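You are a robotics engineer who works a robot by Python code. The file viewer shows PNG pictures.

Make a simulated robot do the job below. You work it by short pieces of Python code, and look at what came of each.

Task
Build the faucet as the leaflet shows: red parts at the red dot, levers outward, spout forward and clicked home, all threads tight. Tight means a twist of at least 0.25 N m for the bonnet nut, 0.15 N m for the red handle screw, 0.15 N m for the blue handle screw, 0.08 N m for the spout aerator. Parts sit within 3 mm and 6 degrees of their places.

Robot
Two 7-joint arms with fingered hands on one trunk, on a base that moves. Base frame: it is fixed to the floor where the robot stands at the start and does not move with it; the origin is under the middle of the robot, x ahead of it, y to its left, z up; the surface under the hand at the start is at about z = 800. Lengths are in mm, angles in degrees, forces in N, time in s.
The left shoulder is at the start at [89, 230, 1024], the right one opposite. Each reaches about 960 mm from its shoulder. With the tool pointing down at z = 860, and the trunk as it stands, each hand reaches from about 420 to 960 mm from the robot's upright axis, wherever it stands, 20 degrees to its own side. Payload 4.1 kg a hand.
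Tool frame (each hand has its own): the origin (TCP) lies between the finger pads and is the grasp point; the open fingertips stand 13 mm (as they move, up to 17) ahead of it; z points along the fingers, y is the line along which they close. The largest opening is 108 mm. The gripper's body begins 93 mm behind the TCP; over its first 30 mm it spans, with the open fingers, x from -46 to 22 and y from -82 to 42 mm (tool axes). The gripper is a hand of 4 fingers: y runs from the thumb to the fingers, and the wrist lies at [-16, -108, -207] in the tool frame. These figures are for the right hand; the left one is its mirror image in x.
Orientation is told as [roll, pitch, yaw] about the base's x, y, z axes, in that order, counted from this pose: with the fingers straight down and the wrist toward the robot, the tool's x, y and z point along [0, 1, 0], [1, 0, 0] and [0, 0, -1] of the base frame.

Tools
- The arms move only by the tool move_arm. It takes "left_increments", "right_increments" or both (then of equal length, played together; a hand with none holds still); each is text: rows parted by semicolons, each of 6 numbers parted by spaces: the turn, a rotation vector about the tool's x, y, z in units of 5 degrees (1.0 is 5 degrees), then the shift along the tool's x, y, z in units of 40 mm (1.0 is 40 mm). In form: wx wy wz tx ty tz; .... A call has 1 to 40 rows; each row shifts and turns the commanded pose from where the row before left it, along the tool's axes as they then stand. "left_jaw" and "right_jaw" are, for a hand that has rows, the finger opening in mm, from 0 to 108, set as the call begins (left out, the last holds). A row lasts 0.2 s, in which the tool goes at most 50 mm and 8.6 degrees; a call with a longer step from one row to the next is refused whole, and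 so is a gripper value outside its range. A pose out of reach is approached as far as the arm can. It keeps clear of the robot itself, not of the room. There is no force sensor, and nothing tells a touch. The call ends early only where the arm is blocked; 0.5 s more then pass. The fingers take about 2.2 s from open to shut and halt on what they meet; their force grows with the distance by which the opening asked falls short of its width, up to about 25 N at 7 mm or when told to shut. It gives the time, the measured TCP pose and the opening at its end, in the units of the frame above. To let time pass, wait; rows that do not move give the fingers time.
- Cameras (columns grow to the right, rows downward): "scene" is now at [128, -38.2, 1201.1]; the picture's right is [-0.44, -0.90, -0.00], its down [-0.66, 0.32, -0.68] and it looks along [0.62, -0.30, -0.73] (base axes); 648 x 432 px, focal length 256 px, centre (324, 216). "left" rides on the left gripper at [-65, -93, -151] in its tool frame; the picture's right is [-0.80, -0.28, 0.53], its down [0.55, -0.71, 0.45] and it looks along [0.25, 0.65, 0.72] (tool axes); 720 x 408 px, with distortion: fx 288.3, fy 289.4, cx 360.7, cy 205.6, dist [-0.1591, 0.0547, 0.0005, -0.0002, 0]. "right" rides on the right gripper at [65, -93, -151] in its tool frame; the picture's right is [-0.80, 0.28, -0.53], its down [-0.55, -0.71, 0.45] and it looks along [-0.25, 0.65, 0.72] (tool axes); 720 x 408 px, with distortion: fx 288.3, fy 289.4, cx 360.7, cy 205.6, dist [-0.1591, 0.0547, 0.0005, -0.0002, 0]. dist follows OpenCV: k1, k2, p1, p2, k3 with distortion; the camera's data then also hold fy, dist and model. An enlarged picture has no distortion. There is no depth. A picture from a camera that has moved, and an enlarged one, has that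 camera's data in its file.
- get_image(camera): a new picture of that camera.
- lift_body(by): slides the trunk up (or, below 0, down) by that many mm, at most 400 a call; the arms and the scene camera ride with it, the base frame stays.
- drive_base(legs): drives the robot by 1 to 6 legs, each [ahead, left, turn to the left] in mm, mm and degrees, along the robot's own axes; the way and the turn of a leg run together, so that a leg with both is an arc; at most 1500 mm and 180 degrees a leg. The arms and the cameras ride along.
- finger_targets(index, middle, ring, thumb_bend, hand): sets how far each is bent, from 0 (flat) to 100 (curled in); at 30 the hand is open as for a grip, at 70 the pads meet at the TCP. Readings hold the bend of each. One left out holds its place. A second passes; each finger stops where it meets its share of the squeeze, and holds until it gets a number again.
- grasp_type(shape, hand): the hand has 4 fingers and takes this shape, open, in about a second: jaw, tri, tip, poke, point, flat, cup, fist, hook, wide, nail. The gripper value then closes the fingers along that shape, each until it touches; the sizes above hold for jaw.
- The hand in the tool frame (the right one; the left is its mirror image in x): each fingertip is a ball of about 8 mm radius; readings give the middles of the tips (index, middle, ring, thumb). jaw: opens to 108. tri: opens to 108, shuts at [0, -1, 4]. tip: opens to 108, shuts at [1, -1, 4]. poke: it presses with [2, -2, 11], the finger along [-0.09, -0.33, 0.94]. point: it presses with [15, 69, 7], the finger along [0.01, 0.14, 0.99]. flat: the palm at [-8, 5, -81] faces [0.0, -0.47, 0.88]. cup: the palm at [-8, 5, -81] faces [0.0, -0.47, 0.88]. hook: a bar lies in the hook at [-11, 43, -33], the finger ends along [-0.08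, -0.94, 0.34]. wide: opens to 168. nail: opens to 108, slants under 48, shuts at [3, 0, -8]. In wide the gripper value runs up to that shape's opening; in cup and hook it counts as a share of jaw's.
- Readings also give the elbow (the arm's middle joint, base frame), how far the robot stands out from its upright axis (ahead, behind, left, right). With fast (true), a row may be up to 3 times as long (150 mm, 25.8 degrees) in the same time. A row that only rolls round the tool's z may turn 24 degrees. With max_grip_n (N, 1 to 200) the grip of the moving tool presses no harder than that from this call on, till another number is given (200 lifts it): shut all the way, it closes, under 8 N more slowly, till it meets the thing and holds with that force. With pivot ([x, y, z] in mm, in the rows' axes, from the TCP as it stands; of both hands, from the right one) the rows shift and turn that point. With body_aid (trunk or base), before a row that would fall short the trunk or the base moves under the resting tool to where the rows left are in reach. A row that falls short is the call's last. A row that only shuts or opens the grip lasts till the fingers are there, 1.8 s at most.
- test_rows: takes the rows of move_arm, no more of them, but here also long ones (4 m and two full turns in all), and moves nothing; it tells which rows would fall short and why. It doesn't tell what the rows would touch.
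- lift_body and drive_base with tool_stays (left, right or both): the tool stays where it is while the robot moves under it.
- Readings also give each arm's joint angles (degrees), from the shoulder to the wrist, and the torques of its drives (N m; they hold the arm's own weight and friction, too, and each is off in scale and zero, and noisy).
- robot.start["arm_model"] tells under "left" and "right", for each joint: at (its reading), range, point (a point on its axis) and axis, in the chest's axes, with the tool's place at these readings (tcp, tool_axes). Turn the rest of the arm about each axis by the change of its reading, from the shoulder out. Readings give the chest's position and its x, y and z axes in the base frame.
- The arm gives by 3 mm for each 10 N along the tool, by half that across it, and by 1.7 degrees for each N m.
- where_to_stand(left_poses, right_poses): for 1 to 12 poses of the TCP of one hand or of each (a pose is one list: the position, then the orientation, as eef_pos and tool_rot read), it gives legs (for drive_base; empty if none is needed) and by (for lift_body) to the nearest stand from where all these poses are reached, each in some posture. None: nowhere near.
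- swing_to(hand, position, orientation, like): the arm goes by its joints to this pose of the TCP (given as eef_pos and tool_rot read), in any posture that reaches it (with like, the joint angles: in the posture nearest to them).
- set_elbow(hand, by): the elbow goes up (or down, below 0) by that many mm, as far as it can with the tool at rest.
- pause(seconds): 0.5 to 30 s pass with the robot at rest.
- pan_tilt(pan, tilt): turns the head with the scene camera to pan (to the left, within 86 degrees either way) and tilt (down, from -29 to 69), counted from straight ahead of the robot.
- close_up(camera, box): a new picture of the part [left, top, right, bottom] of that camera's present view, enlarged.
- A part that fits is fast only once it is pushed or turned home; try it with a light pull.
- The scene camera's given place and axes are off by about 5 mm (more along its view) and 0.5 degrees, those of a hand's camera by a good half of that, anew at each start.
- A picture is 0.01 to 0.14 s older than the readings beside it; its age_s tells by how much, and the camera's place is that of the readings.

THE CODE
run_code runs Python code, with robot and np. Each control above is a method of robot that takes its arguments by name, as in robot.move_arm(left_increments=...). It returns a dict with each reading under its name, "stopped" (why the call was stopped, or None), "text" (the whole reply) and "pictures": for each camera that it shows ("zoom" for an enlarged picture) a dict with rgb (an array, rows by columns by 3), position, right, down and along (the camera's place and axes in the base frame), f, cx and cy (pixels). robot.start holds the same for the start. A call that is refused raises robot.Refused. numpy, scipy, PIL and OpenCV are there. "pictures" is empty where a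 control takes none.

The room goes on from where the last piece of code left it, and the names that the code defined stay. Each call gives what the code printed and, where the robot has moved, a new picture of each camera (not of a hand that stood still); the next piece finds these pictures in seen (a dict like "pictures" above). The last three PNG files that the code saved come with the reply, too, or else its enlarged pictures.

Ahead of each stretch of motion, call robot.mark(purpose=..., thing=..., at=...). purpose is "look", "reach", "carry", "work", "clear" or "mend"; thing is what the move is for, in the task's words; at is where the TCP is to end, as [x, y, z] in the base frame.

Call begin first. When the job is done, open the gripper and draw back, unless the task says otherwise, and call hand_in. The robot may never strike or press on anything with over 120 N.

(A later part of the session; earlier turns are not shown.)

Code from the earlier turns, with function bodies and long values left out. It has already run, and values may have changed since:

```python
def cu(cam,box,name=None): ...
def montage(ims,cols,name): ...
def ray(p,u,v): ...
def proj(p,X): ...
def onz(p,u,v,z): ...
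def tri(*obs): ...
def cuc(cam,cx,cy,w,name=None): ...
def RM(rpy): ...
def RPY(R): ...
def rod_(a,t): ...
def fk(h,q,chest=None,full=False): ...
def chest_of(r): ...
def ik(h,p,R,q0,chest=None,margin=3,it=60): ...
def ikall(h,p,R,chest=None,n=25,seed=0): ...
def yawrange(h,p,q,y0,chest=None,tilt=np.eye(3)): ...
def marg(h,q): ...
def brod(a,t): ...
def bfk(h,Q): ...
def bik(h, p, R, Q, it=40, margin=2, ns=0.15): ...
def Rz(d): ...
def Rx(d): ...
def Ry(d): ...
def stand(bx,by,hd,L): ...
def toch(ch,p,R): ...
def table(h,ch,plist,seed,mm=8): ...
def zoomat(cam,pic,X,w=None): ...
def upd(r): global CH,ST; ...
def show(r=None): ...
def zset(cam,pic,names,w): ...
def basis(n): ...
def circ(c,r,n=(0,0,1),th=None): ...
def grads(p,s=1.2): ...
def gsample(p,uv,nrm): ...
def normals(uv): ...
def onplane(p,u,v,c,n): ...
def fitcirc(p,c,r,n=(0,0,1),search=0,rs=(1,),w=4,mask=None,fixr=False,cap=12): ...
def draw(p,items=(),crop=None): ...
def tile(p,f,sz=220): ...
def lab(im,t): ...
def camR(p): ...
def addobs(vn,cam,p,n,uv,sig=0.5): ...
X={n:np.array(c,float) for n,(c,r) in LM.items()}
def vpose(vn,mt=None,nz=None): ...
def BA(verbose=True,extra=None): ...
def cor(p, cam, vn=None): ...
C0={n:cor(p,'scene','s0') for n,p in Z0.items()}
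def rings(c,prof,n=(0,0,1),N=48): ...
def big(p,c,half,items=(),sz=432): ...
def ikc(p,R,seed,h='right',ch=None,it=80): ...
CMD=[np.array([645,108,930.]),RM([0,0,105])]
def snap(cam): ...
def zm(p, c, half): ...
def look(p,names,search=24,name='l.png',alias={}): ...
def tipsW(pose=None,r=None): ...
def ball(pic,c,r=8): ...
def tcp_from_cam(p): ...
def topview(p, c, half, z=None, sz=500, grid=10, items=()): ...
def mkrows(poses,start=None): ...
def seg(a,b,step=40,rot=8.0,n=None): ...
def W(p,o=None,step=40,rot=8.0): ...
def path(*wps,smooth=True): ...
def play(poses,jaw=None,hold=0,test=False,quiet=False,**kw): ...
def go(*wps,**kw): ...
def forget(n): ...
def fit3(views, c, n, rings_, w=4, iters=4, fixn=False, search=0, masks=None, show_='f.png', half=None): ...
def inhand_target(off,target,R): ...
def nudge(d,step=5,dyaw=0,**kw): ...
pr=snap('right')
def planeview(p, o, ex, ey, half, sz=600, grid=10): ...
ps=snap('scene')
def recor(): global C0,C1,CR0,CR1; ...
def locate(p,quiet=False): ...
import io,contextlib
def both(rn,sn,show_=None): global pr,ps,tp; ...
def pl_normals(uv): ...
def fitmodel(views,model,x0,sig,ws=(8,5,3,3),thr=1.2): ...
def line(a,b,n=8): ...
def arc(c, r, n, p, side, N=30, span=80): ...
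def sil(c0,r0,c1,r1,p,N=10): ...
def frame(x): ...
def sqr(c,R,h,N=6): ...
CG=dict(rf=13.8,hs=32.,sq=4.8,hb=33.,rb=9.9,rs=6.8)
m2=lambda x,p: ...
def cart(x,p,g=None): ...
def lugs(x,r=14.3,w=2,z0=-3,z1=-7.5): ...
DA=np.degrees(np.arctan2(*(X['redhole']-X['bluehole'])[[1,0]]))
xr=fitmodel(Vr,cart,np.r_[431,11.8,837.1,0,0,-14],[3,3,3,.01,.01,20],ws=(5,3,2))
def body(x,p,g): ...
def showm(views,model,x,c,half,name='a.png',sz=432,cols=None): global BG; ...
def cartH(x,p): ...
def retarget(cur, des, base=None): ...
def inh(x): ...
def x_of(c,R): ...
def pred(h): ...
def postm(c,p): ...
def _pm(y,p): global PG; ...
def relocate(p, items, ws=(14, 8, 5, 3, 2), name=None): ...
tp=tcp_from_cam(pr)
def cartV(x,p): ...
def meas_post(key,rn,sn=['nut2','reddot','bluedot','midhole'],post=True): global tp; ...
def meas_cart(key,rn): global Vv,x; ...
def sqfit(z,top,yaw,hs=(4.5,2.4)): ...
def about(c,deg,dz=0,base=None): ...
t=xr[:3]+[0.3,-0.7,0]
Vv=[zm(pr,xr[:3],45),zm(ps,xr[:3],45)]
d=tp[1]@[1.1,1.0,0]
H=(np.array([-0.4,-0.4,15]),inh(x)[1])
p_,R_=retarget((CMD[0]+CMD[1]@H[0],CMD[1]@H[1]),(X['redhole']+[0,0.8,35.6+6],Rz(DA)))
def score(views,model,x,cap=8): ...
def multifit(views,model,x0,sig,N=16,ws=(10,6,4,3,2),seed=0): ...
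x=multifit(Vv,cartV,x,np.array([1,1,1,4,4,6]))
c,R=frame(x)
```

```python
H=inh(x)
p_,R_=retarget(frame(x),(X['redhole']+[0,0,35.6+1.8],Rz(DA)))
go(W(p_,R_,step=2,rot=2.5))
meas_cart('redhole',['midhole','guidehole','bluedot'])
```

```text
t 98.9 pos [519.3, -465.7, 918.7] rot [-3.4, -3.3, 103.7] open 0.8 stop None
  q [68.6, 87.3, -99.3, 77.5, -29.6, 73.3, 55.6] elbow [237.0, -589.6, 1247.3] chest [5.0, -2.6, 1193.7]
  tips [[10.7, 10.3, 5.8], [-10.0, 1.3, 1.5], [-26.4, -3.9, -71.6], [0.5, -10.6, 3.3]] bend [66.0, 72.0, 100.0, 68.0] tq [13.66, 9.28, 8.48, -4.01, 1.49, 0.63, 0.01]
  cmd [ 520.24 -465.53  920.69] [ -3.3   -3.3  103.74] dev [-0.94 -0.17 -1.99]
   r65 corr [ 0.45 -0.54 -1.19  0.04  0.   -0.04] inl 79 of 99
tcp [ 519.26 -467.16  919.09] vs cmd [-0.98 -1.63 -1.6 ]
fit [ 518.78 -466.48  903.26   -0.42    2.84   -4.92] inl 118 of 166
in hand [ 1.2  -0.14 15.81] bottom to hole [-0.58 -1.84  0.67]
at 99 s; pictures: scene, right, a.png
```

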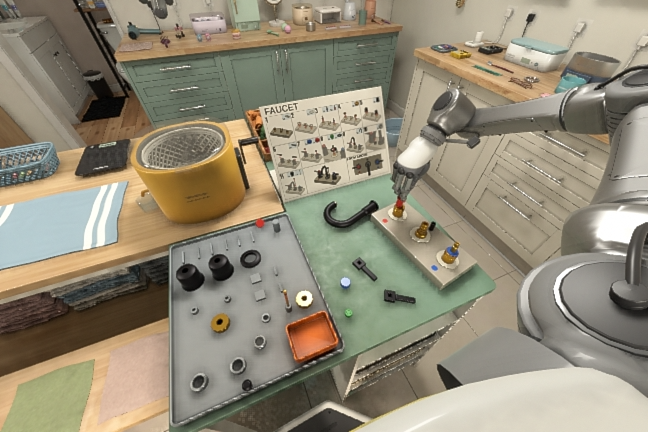

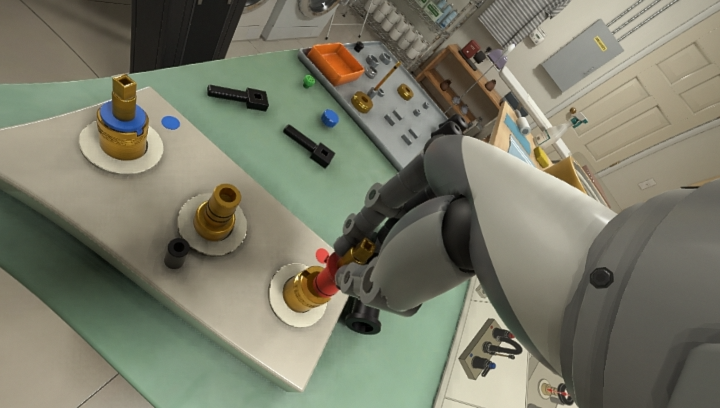

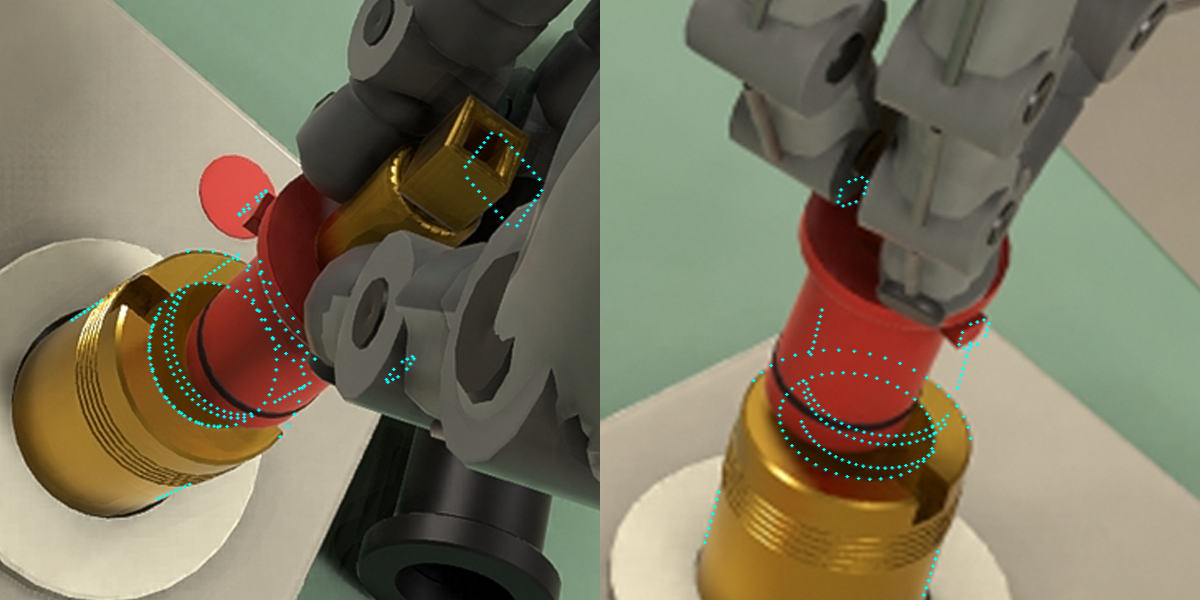

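```python
top=tri((BG[0],490,140),(BG[0],490,140.01)) if False else None
x=multifit(Vv,cartV,np.r_[520.5,-465.5,904,-8,0,0],np.array([1.5,1.5,1,5,5,8]),N=30)
showm(Vv,lambda x,p:cartV(x,p)+lugs(x,14.6),x,x[:3]-[0,0,5],40,sz=600)
c,R=frame(x); print('in hand',inh(x)[0],'bottom to hole',c-35.6*R[:,2]-X['redhole'])
```

```text
score 7.53 [ 518.72 -464.16  904.13   -8.15    1.97    5.69]
  score 7.52 [ 518.72 -464.15  904.14   -8.13    1.99    5.69]
  score 7.52 [ 518.72 -464.15  904.14   -8.15    1.99    5.84]
in hand [ 0.67  2.18 15.09] bottom to hole [4.14 1.02 1.88]
at 99 s; pictures: a.png
```

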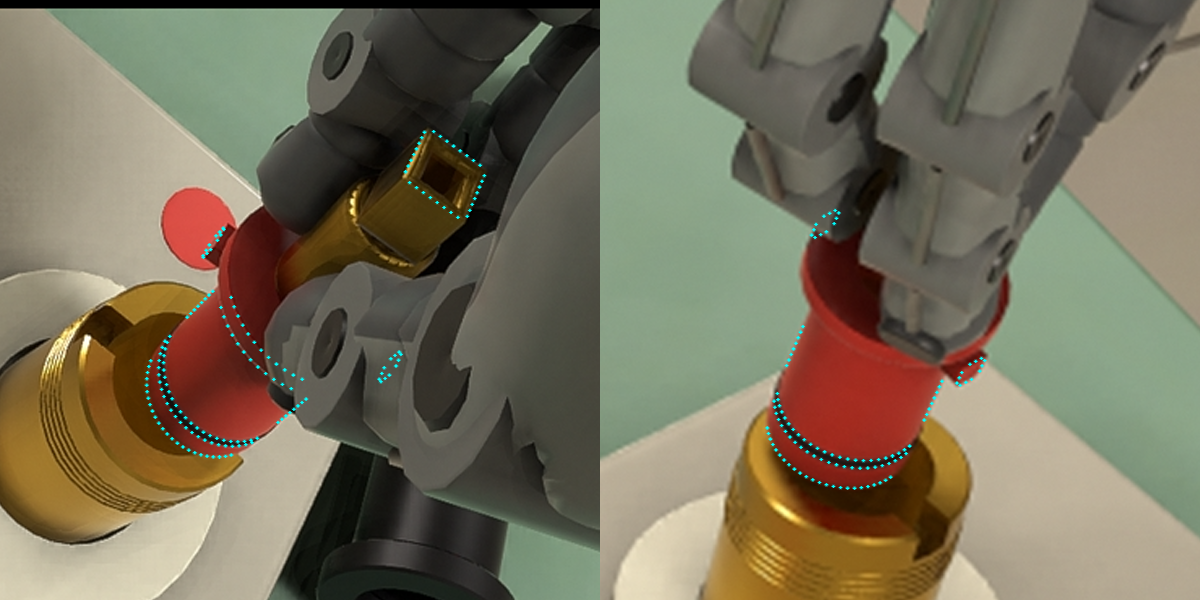

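```python
H=inh(x)
p_,R_=retarget(frame(x),(X['redhole']+[0,0,35.6+2.2],Rz(DA)))
go(W(p_,R_,step=3,rot=4.5),max_grip_n=9)
meas_post('redhole',['midhole','guidehole','bluedot'])
x0=pred(H); Vv=[zm(pr,x0[:3]-[0,0,10],50),zm(ps,x0[:3]-[0,0,10],50)]
x=multifit(Vv,cartV,x0,np.array([1.5,1.5,1,4,4,6]),N=16)
showm(Vv,lambda x,p:cartV(x,p)+lugs(x,14.6),x,x[:3]-[0,0,5],40,sz=600)
c,R=frame(x); print('in hand',inh(x)[0],'bottom to hole',c-35.6*R[:,2]-X['redhole'])
```

```text
t 99.8 pos [523.4, -470.4, 918.8] rot [4.4, -7.4, 103.0] open 1.8 stop None
  q [70.1, 81.8, -103.0, 68.4, -26.4, 82.8, 57.3] elbow [267.5, -574.0, 1237.8] chest [4.7, -2.5, 1195.2]
  tips [[10.7, 10.0, 4.9], [-9.8, 1.4, 3.0], [-26.4, -3.9, -71.6], [1.2, -9.7, 1.7]] bend [66.0, 72.0, 100.0, 67.0] tq [15.26, 9.89, 7.58, -3.97, 1.53, 0.66, 0.02]
  cmd [ 523.47 -468.34  920.95] [  4.21  -7.11 103.05] dev [-0.07 -2.06 -2.15]
   r67 corr [ 0.7  -0.02 -0.24 -0.06  0.11  0.03] inl 82 of 101
tcp [ 523.19 -470.4   918.66] vs cmd [-0.28 -2.06 -2.28]
  score 7.65 [ 519.75 -466.97  904.34    1.64    0.66    8.12]
  score 7.65 [ 519.76 -466.97  904.34    1.64    0.66    8.22]
  score 7.65 [ 519.76 -466.97  904.34    1.64    0.66    8.21]
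in hand [ 1.44  2.23 14.89] bottom to hole [-0.89 -0.98  1.72]
at 100 s; pictures: scene, right, a.png
```

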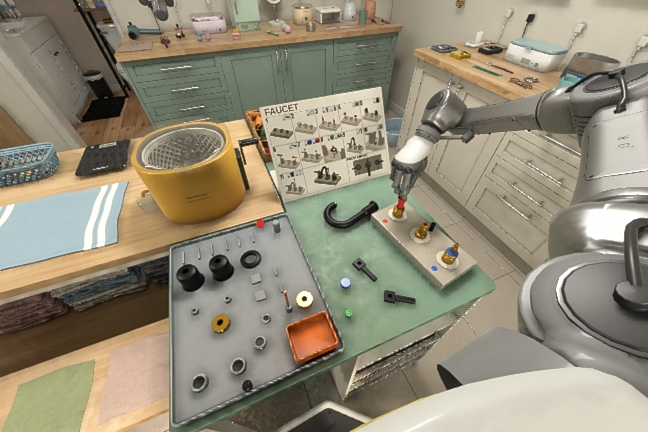

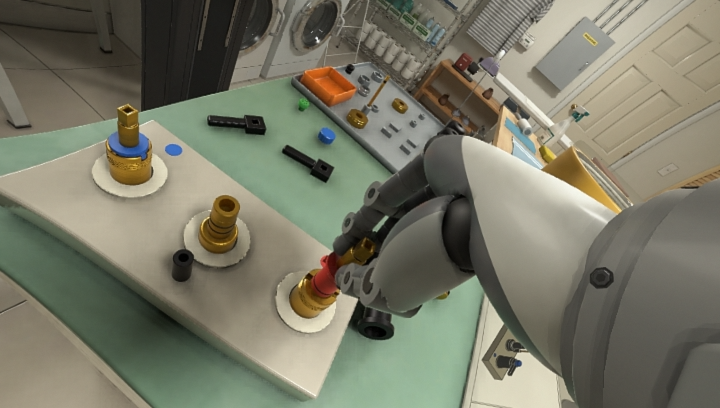

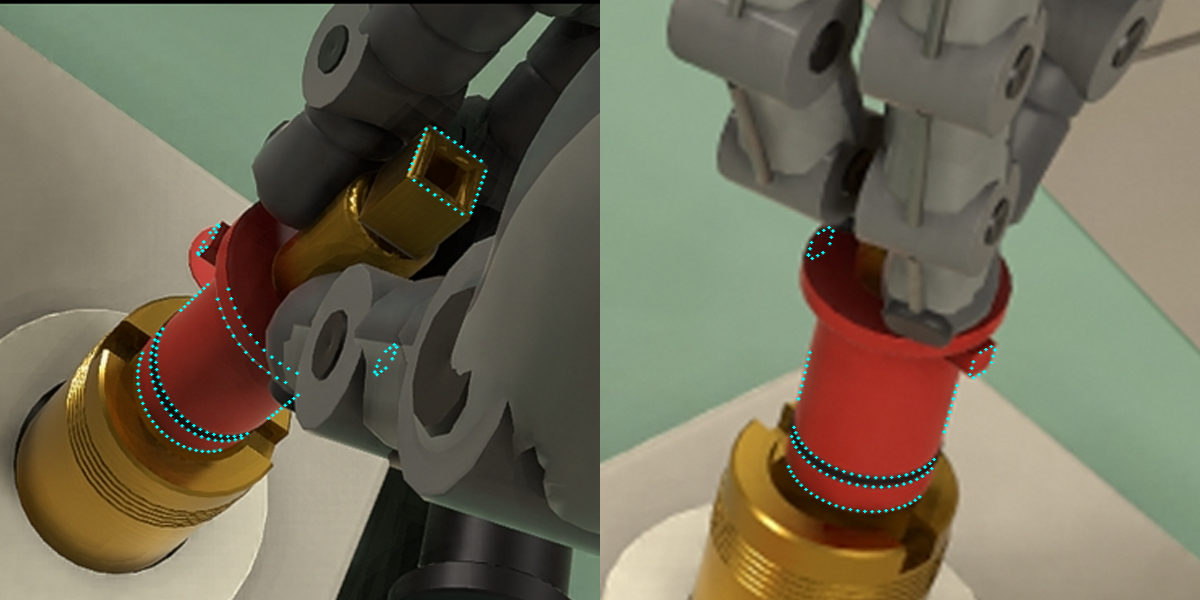

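```python
H=inh(x)
p_,R_=retarget(frame(x),(X['redhole']+[0,0,35.6+1.2],Rz(DA)))
robot.mark(purpose='work',thing='red cartridge',at=[523,-469,885])
go(W(p_,R_),W(p_,R_),W(p_+[0,0,-9],step=3))
meas_post('redhole',['midhole','guidehole','bluedot'])
x0=pred(H); print(x0); Vv=[zm(pr,x0[:3]-[0,0,10],50),zm(ps,x0[:3]-[0,0,10],50)]
showm(Vv,lambda x,p:cart(x,p)+lugs(x,14.6),x0,x0[:3]-[0,0,5],40,sz=600)
```

```text
t 101.1 pos [522.3, -469.5, 909.6] rot [2.4, -7.6, 100.7] open 1.8 stop None
  q [68.1, 83.1, -102.1, 70.5, -25.0, 78.8, 56.7] elbow [258.7, -580.6, 1236.4] chest [4.4, -2.7, 1195.2]
  tips [[10.7, 10.0, 4.9], [-9.8, 1.4, 3.0], [-26.4, -3.9, -71.6], [1.2, -9.7, 1.7]] bend [66.0, 72.0, 100.0, 67.0] tq [14.55, 9.63, 7.97, -4.31, 1.51, 0.69, 0.01]
  cmd [ 522.8  -468.09  911.53] [  2.45  -7.39 100.84] dev [-0.5  -1.41 -1.93]
   r69 corr [ 0.2  -0.91 -0.61  0.01  0.02 -0.01] inl 84 of 103
tcp [ 521.99 -470.41  909.43] vs cmd [-0.81 -2.32 -2.09]
[ 519.22 -466.73  895.03   -0.32    0.19    5.55]
at 101 s; pictures: scene, right, a.png
```

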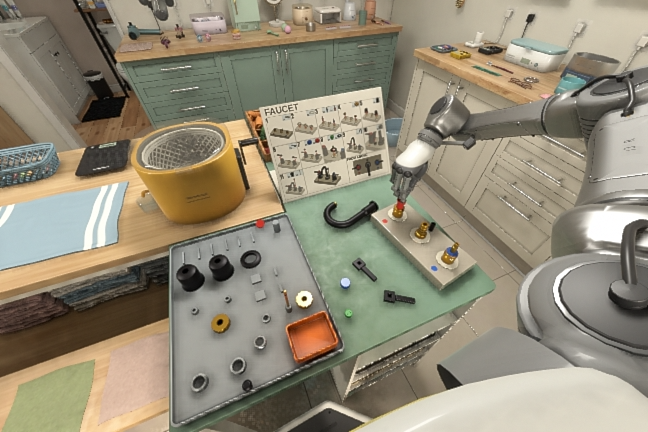

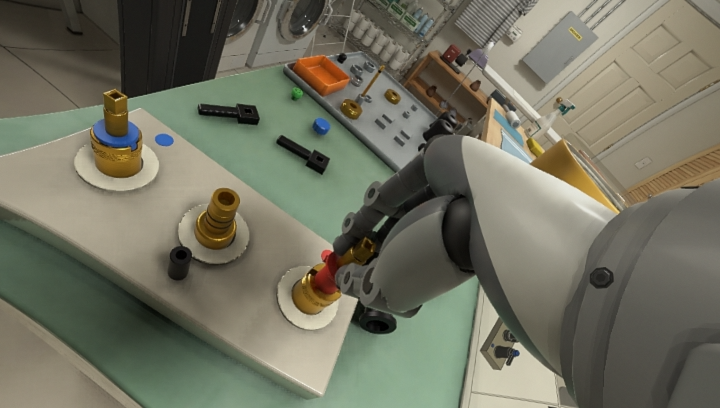

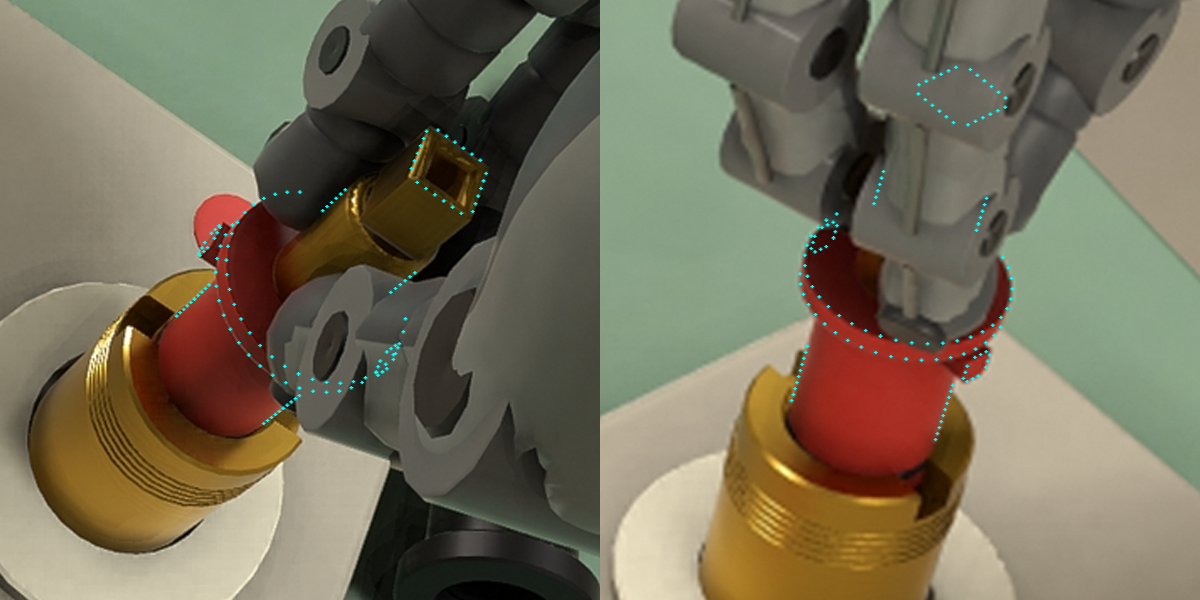

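```python
nudge([0.3,0.3,-18.5],step=5)
meas_post('redhole',['midhole','guidehole','bluedot'])
x0=pred(H); print(x0); c,R=frame(x0); top=c+31.3*R[:,2]; z=zm(pr,top,12)
y,L=sqfit(z,top,4)
a=topview(z,top,9,sz=600,grid=2,items=L); a=(255*(a/255.)**.6).astype(np.uint8)
montage([a,big(zm(ps,c,28),c-[0,0,6],22,[],600)['img'],big(zm(pr,c,28),c-[0,0,6],22,[],600)['img']],3,'a.png')
```

```text
t 102.2 pos [522.5, -468.7, 889.9] rot [2.4, -7.6, 100.7] open 2.0 stop None
  q [66.4, 81.9, -102.1, 69.8, -24.7, 77.6, 55.5] elbow [263.8, -577.0, 1229.5] chest [4.6, -2.8, 1195.2]
  tips [[10.7, 10.0, 4.9], [-9.8, 1.4, 3.0], [-26.4, -3.9, -71.6], [1.2, -9.7, 1.7]] bend [66.0, 72.0, 100.0, 67.0] tq [14.72, 10.56, 7.83, -3.77, 1.38, 0.72, 0.06]
  cmd [ 523.1  -467.79  893.03] [  2.45  -7.39 100.84] dev [-0.6  -0.91 -3.13]
   r71 corr [ 0.68 -1.98  0.48 -0.    0.01 -0.09] inl 77 of 92
tcp [ 521.85 -469.05  890.9 ] vs cmd [-1.25 -1.26 -2.13]
[ 519.07 -465.35  876.5    -0.31    0.1     5.59]
fit [ 518.72 -465.84    5.89    4.88    2.31] inl 59 of 66
at 102 s; pictures: scene, right, a.png
```

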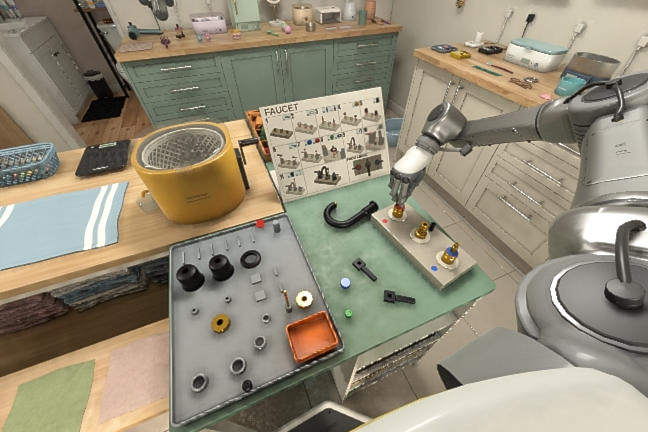

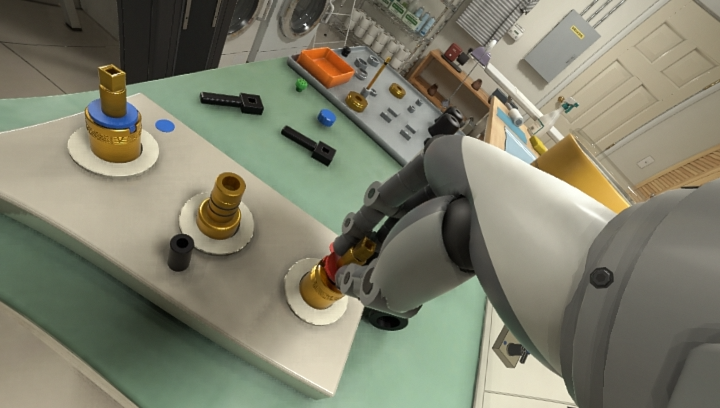

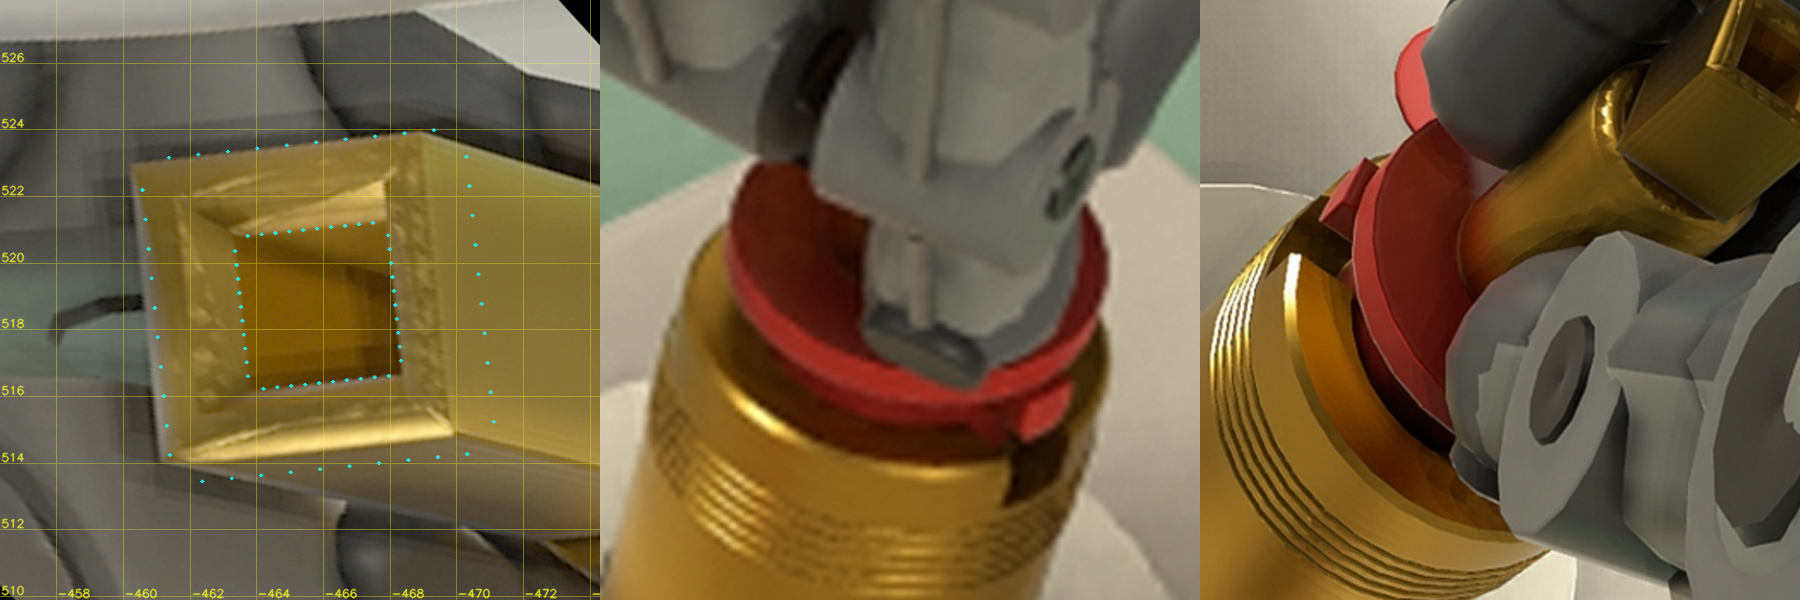

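```python
nudge([0,0,-10.3],step=2.6)
robot.mark(purpose='clear',thing='red cartridge',at=[523,-468,935])
play([(CMD[0]+[0,0,3],CMD[1])]*2+seg((CMD[0]+[0,0,3],CMD[1]),(CMD[0]+[-3,2,55],RM([0,0,98])),step=24),jaw=54)
both(['midhole','guidehole','bluedot','reddot','nut2','nut1'],['nut1','nut2','reddot','bluedot','midhole'])
montage([zm(ps,X[k],40)['rgb'] for k in ('redhole','bluehole')]+[zm(pr,X[k],40)['rgb'] for k in ('redhole','bluehole')],2,'a.png')
c=np.array([385,-110,830.]); za=zm(ps,c,90); zb2=zm(pr,c,90)
montage([za['rgb'],zb2['rgb']],2,'b.png')
```

```text
t 103.5 pos [521.5, -468.7, 884.5] rot [2.4, -7.5, 100.7] open 2.3 stop None
  q [65.6, 81.3, -102.0, 69.1, -24.4, 77.3, 54.8] elbow [263.5, -577.6, 1223.1] chest [4.7, -1.0, 1195.5]
  tips [[10.2, 9.6, 5.2], [-9.8, 0.5, 2.7], [-26.4, -3.9, -71.6], [1.2, -9.7, 1.7]] bend [66.0, 72.0, 100.0, 67.0] tq [12.42, 9.21, 5.7, -4.17, 0.5, 0.11, -0.07]
  cmd [ 523.1  -467.79  882.73] [  2.45  -7.39 100.84] dev [-1.6  -0.91  1.77]
t 105.0 pos [520.4, -466.2, 937.0] rot [-0.2, 0.0, 97.8] open 48.7 stop None
  q [72.2, 88.6, -100.7, 79.7, -32.4, 71.2, 65.1] elbow [229.5, -585.9, 1266.6] chest [4.9, -1.4, 1195.4]
  tips [[9.4, 32.3, 4.2], [-9.3, 32.2, 3.9], [-27.5, -6.9, -61.1], [-3.0, -34.4, 3.8]] bend [52.0, 52.0, 96.0, 55.0] tq [13.11, 7.92, 8.67, -4.02, 1.51, 0.51, -0.03]
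  cmd [ 520.1  -465.79  937.73] [ 0.  0. 98.] dev [ 0.3  -0.41 -0.73]
   r73 corr [ 0.86  0.3  -1.26  0.04  0.01 -0.09] used ['midhole', 'guidehole', 'bluedot', 'reddot', 'nut2', 'nut1'] bad []
   s74 corr [ 0.    0.01  0.   -0.   -0.   -0.  ] used ['nut1', 'nut2', 'reddot', 'bluedot', 'midhole'] bad []
tcp by cam [ 519.8  -467.18  936.27] [-0.12  0.   97.82] vs cmd [-0.3  -1.38 -1.45]
at 105 s; pictures: scene, right, a.png, b.png
```

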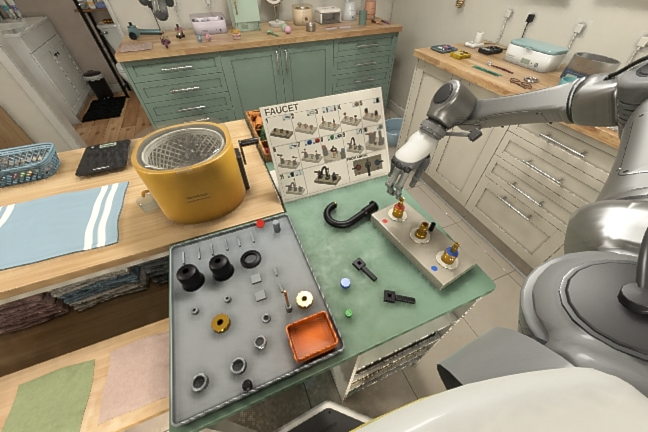

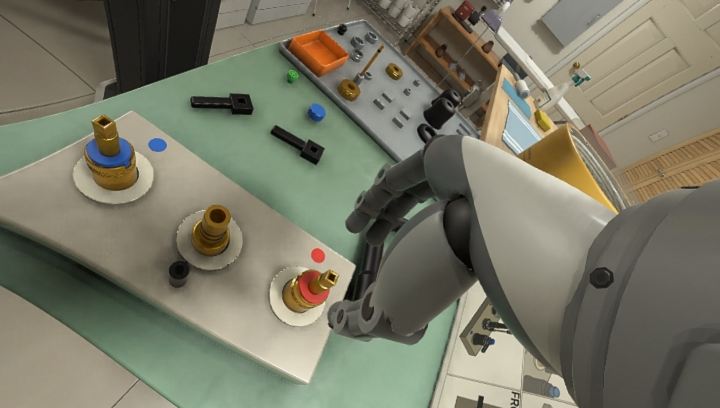

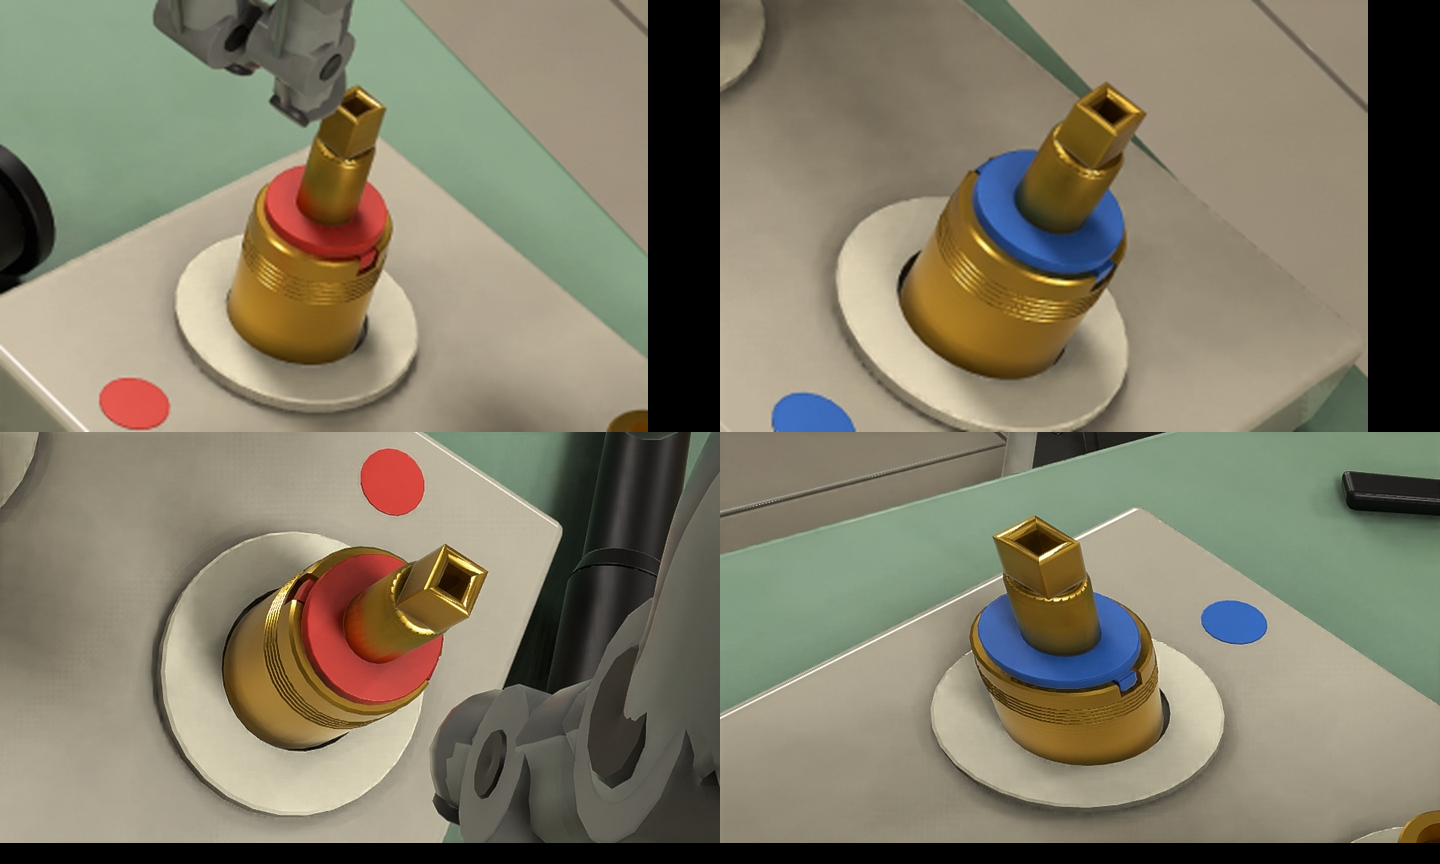

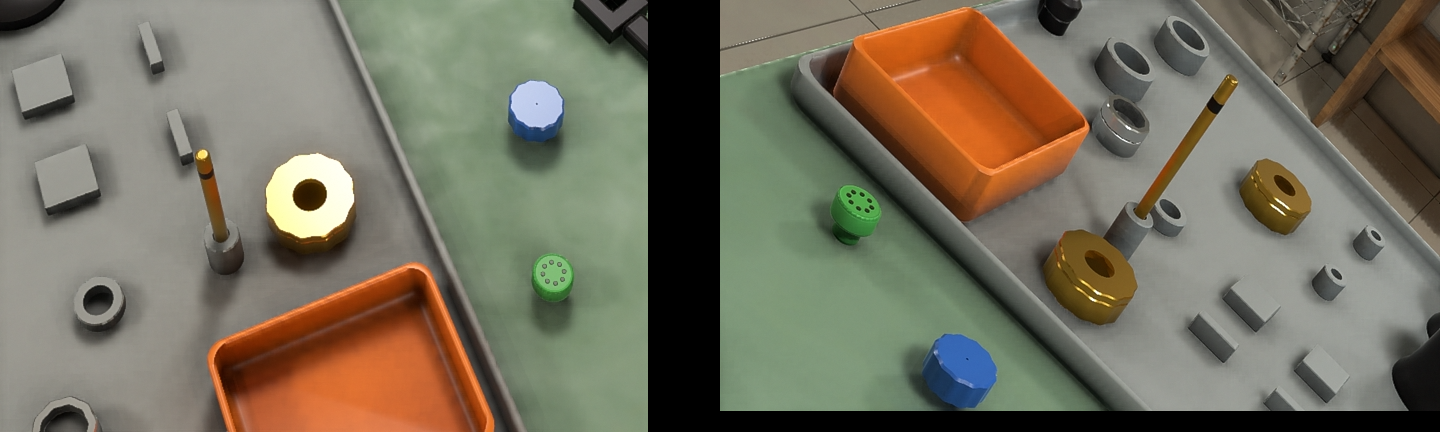

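```python
print('box corner R',tri((za,419,267),(zb2,986-720,171)))
print('box corner L',tri((za,212,352),(zb2,1086-720,126)))
print('holder top',tri((za,222,235),(zb2,1139-720,212)))
print('bluescrew',tri((za,537,104),(zb2,967-720,358)))
print('green',tri((za,554,272),(zb2,860-720,203)))
print('rodtop',tri((za,202,155),(zb2,1231-720,78)))
montage([topview(za,[395,-115,819.2],70,sz=650),topview(zb2,[395,-115,819.2],70,sz=650)],2,'a.png')
montage([topview(zm(ps,X['nut1'],30),X['nut1'],26,sz=500,grid=5),topview(C0['nut2'],X['nut2'],26,sz=500,grid=5),big(zm(pr,X['nut2'],30),X['nut2'],30,rings(X['nut2'],[(0,19),(-16,19)]),500)['img']],3,'b.png')
```

```text
box corner R (array([ 347.76, -136.32,  830.49]), [0.1091181482333771, 0.1091181482334131])
box corner L (array([353.11, -48.39, 829.62]), [0.09408057460152229, 0.09408057460144294])
holder top (array([397.01, -68.68, 827.71]), [0.05827603883530297, 0.058276038835355336])
bluescrew (array([ 396.66, -219.52,  818.43]), [0.0035393570921793366, 0.0035393570920880767])
green (array([ 326.92, -188.94,  815.53]), [0.01263539787132092, 0.012635397871285276])
rodtop (array([397.33, -68.56, 897.77]), [0.4163714129977771, 0.4163714129978229])
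at 105 s; pictures: a.png, b.png
```

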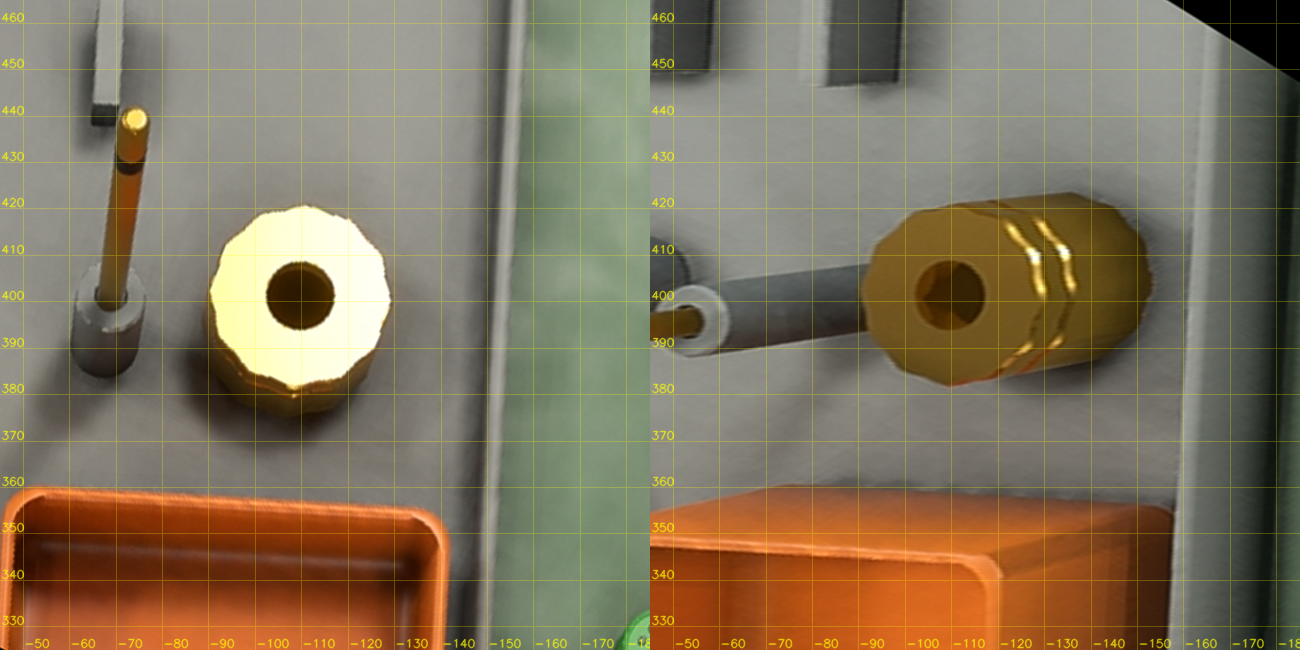

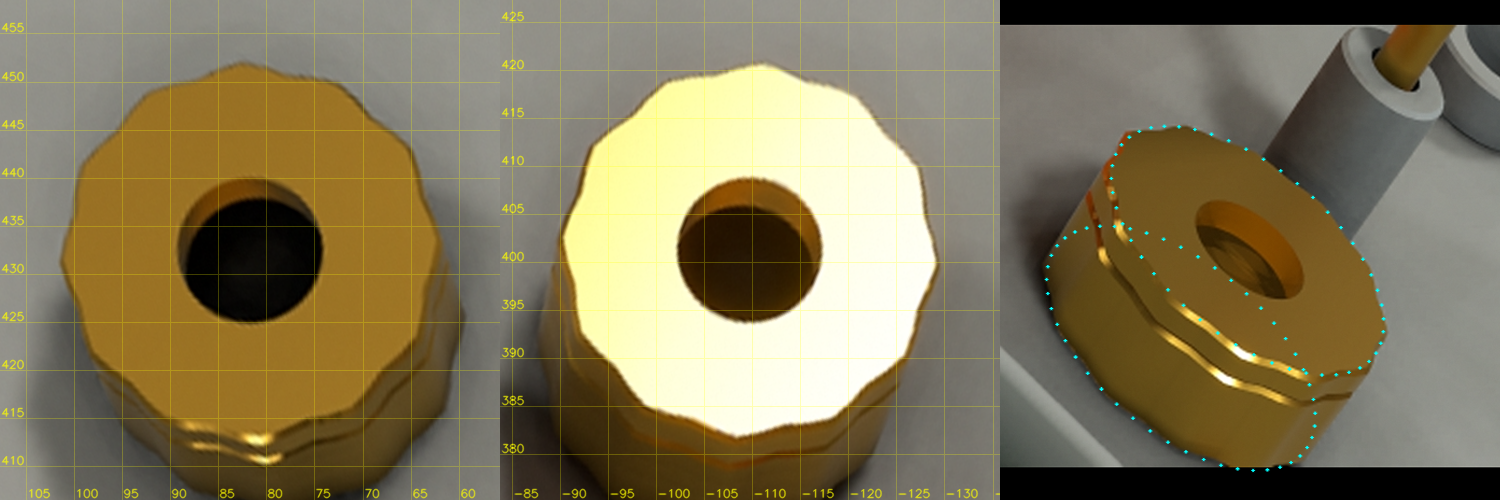

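```python
n2=X['nut2']
for y in (45,50):
    P_=path(W([500,-400,945],92,step=46),W([n2[0]+12,n2[1]-40,935],y+4,step=40),W([n2[0],n2[1],890],y,step=30),W([n2[0],n2[1],817],y,step=25))
    play(P_,test=True)
    print(ikc([n2[0],n2[1],817],RM([0,0,y]),[100,50,-130,120,-60,0,150]), ikc([n2[0],n2[1],817],RM([0,0,y]),[50,60,-60,120,-80,50,150]))
for key in ('redhole','bluehole'):
    for y in (0,10,20,30,160,170,180,190,200):
        r=robot.test_rows(right_increments=mkrows(path(W(X[key]+[0,0,70],100,step=100),W(X[key]+[0,0,5],100,step=100),W(X[key]+[0,0,5],y,rot=20)))); print(key,y,r['text'][:90].replace('\n',' '))
```

```text
every row is in reach
right fingertips at the last pose, as now bent (base frame): [[417.0, -81.0, 812.0], [430.0, -93.0, 812.0], [415.0, -134.0, 877.0], [378.0, -137.0, 813.0]]
(array([  56.34,   62.05, -103.33,  142.  ,    4.64,  -54.88,   74.79]), np.True_, np.float64(2.0), array([ 329.63, -522.97, 1117.19])) (array([  -1.17,    9.86,   -3.27,  132.72, -147.61,   97.64,  154.9 ]), np.True_, np.float64(11.284560369482023), array([  94.7 , -302.78,  817.53]))
every row is in reach
right fingertips at the last pose, as now bent (base frame): [[415.0, -80.0, 812.0], [429.0, -91.0, 812.0], [417.0, -133.0, 877.0], [381.0, -139.0, 813.0]]
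(array([ 53.77,  63.  , -99.34, 141.71,   8.59, -51.51,  66.36]), np.True_, np.float64(2.2932451294020098), array([ 319.46, -529.46, 1111.45])) (array([   0.57,   13.51,   -4.74,  130.84, -142.81,   96.48,  154.1 ]), np.True_, np.float64(13.155497777634082), array([ 106.87, -325.63,  823.01]))
redhole 0 every row is in reach right fingertips at the last pose, as now bent (base frame): [[551.0
redhole 10 every row is in reach right fingertips at the last pose, as now bent (base frame): [[549.0
redhole 20 every row is in reach right fingertips at the last pose, as now bent (base frame): [[546.0
redhole 30 every row is in reach right fingertips at the last pose, as now bent (base frame): [[542.0
redhole 160 every row is in reach right fingertips at the last pose, as now bent (base frame): [[486.0
redhole 170 every row is in reach right fingertips at the last pose, as now bent (base frame): [[486.0
redhole 180 every row is in reach right fingertips at the last pose, as now bent (base frame): [[487.0
redhole 190 every row is in reach right fingertips at the last pose, as now bent (base frame): [[489.0
redhole 200 every row is in reach right fingertips at the last pose, as now bent (base frame): [[492.0
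bluehole 0 every row is in reach right fingertips at the last pose, as now bent (base frame): [[362.0
bluehole 10 every row is in reach right fingertips at the last pose, as now bent (base frame): [[360.0
bluehole 20 every row is in reach right fingertips at the last pose, as now bent (base frame): [[357.0
bluehole 30 every row is in reach right fingertips at the last pose, as now bent (base frame): [[353.0
bluehole 160 every row is in reach right fingertips at the last pose, as now bent (base frame): [[297.0
bluehole 170 every row is in reach right fingertips at the last pose, as now bent (base frame): [[297.0
bluehole 180 every row is in reach right fingertips at the last pose, as now bent (base frame): [[298.0
bluehole 190 every row is in reach right fingertips at the last pose, as now bent (base frame): [[300.0
bluehole 200 every row is in reach right fingertips at the last pose, as now bent (base frame): [[303.0
at 105 s; pictures: scene
```

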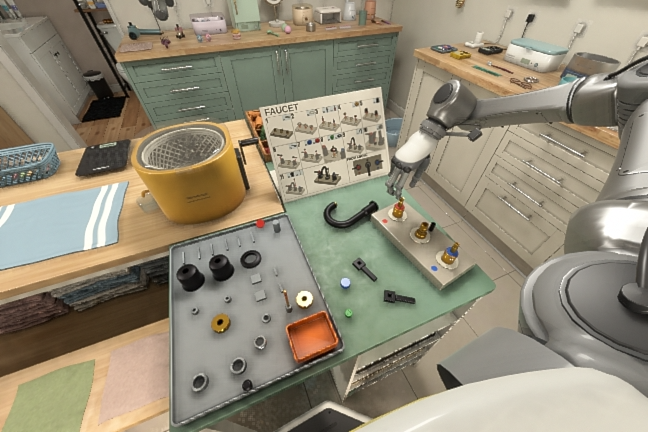

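```python
robot.mark(purpose='reach',thing='bonnet nut',at=[401,-110,817])
Rn=RM([0,0,45])@Ry(4)
P_=path(W([500,-400,945],92,step=46),W([n2[0]+10,n2[1]-35,935],Rz(4)@Rn,step=40),W([n2[0]+2,n2[1]-3,895],Rn,step=25),W([n2[0]+1,n2[1]-1,868],Rn,step=14))
play(P_,jaw=52)
both(['nut2','nut1','bell1','bell2'],['nut1','reddot','bluedot','midhole','bell1'])
print(tp[1].T@(n2-tp[0]),'rod',tp[1].T@(np.array([397.3,-68.6,897.8])-tp[0]))
z=zm(ps,n2+[0,0,50],80); z2=zm(pr,n2+[0,0,30],70); montage([z['rgb'],z2['rgb']],2,'a.png')
```

```text
STOPPED time_s: 109.8
left_eef_pos: [674.0, -30.9, 1338.8]
left_tool_rot: [0.1, 0.1, 0.0]
left_opening: 107.6
left_shape: jaw
left_bend: [30.0, 30.0, 30.0, 30.0]
left_fingertips: [[-9.4, 60.8, 4.1], [10.3, 61.8, 3.2], [28.5, 62.5, 0.3], [7.3, -60.7, 2.0]]
left_joint angles: [117.6, 34.2, -66.9, 58.4, -98.7, 92.6, -130.9]
left_joint torques: [23.97, 7.42, 11.32, -4.22, 0.63, -1.02, -0.01]
left_elbow: [412.0, 255.9, 1425.3]
right_eef_pos: [406.6, -131.1, 916.9]
right_tool_rot: [4.2, 0.2, 47.1]
right_opening: 51.6
right_shape: tri
right_bend: [51.0, 51.0, 95.0, 50.0]
right_fingertips: [[8.2, 33.7, 4.4], [-9.3, 33.5, 4.9], [-27.0, -9.0, -58.6], [-2.9, -33.8, 2.7]]
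right_joint angles: [15.1, 20.2, 1.2, 135.4, -128.7, 110.0, 173.1]
right_joint torques: [6.22, -0.66, 2.42, 1.93, 0.85, -0.78, -0.04]
right_elbow: [208.4, -365.3, 859.5]
right joints allow a turn about the tool's z of: [0.0, -360.0]
trunk travel left (down, up): [-701.0, 239.0]
robot x, y, heading: [1.1, 0.8, -0.1]
stands out: [756.0, 289.0, 333.0, 434.0]
chest position: [4.0, 1.2, 1194.8]
chest axes: [[1.0, -0.0001, -0.0031], [0.0001, 1.0, -0.0001], [0.0031, 0.0001, 1.0]]
head pan, tilt: [-26.0, 46.6]
stopped in row 12 (right hand): the arm was blocked; the commanded pose is now the measured one
t 109.8 pos [406.6, -131.1, 916.9] rot [4.2, 0.2, 47.1] open 51.6 stop stopped in row 12 (right hand): the arm was blocked; the commanded pose is now the measured one
  q [15.1, 20.2, 1.2, 135.4, -128.7, 110.0, 173.1] elbow [208.4, -365.3, 859.5] chest [4.0, 1.2, 1194.8]
  tips [[8.2, 33.7, 4.4], [-9.3, 33.5, 4.9], [-27.0, -9.0, -58.6], [-2.9, -33.8, 2.7]] bend [51.0, 51.0, 95.0, 50.0] tq [6.22, -0.66, 2.42, 1.93, 0.85, -0.78, -0.04]
  cmd [ 402.3  -110.72  868.  ] [ 4.  0. 45.] dev [  4.3  -20.38  48.9 ]
   r75 corr [0.87 0.17 0.52 0.02 0.07 0.02] used ['nut2', 'nut1', 'bell1', 'bell2'] bad []
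   s76 corr [ 0.02  0.   -0.04 -0.   -0.    0.  ] used ['nut1', 'midhole', 'bell1'] bad []
tcp by cam [ 406.08 -131.36  916.93] [ 4.24  0.25 47.19] vs cmd [  3.78 -20.64  48.93]
[10.95 13.05 98.75] rod [47.56 40.16 22.53]
at 110 s; pictures: scene, right, a.png
```

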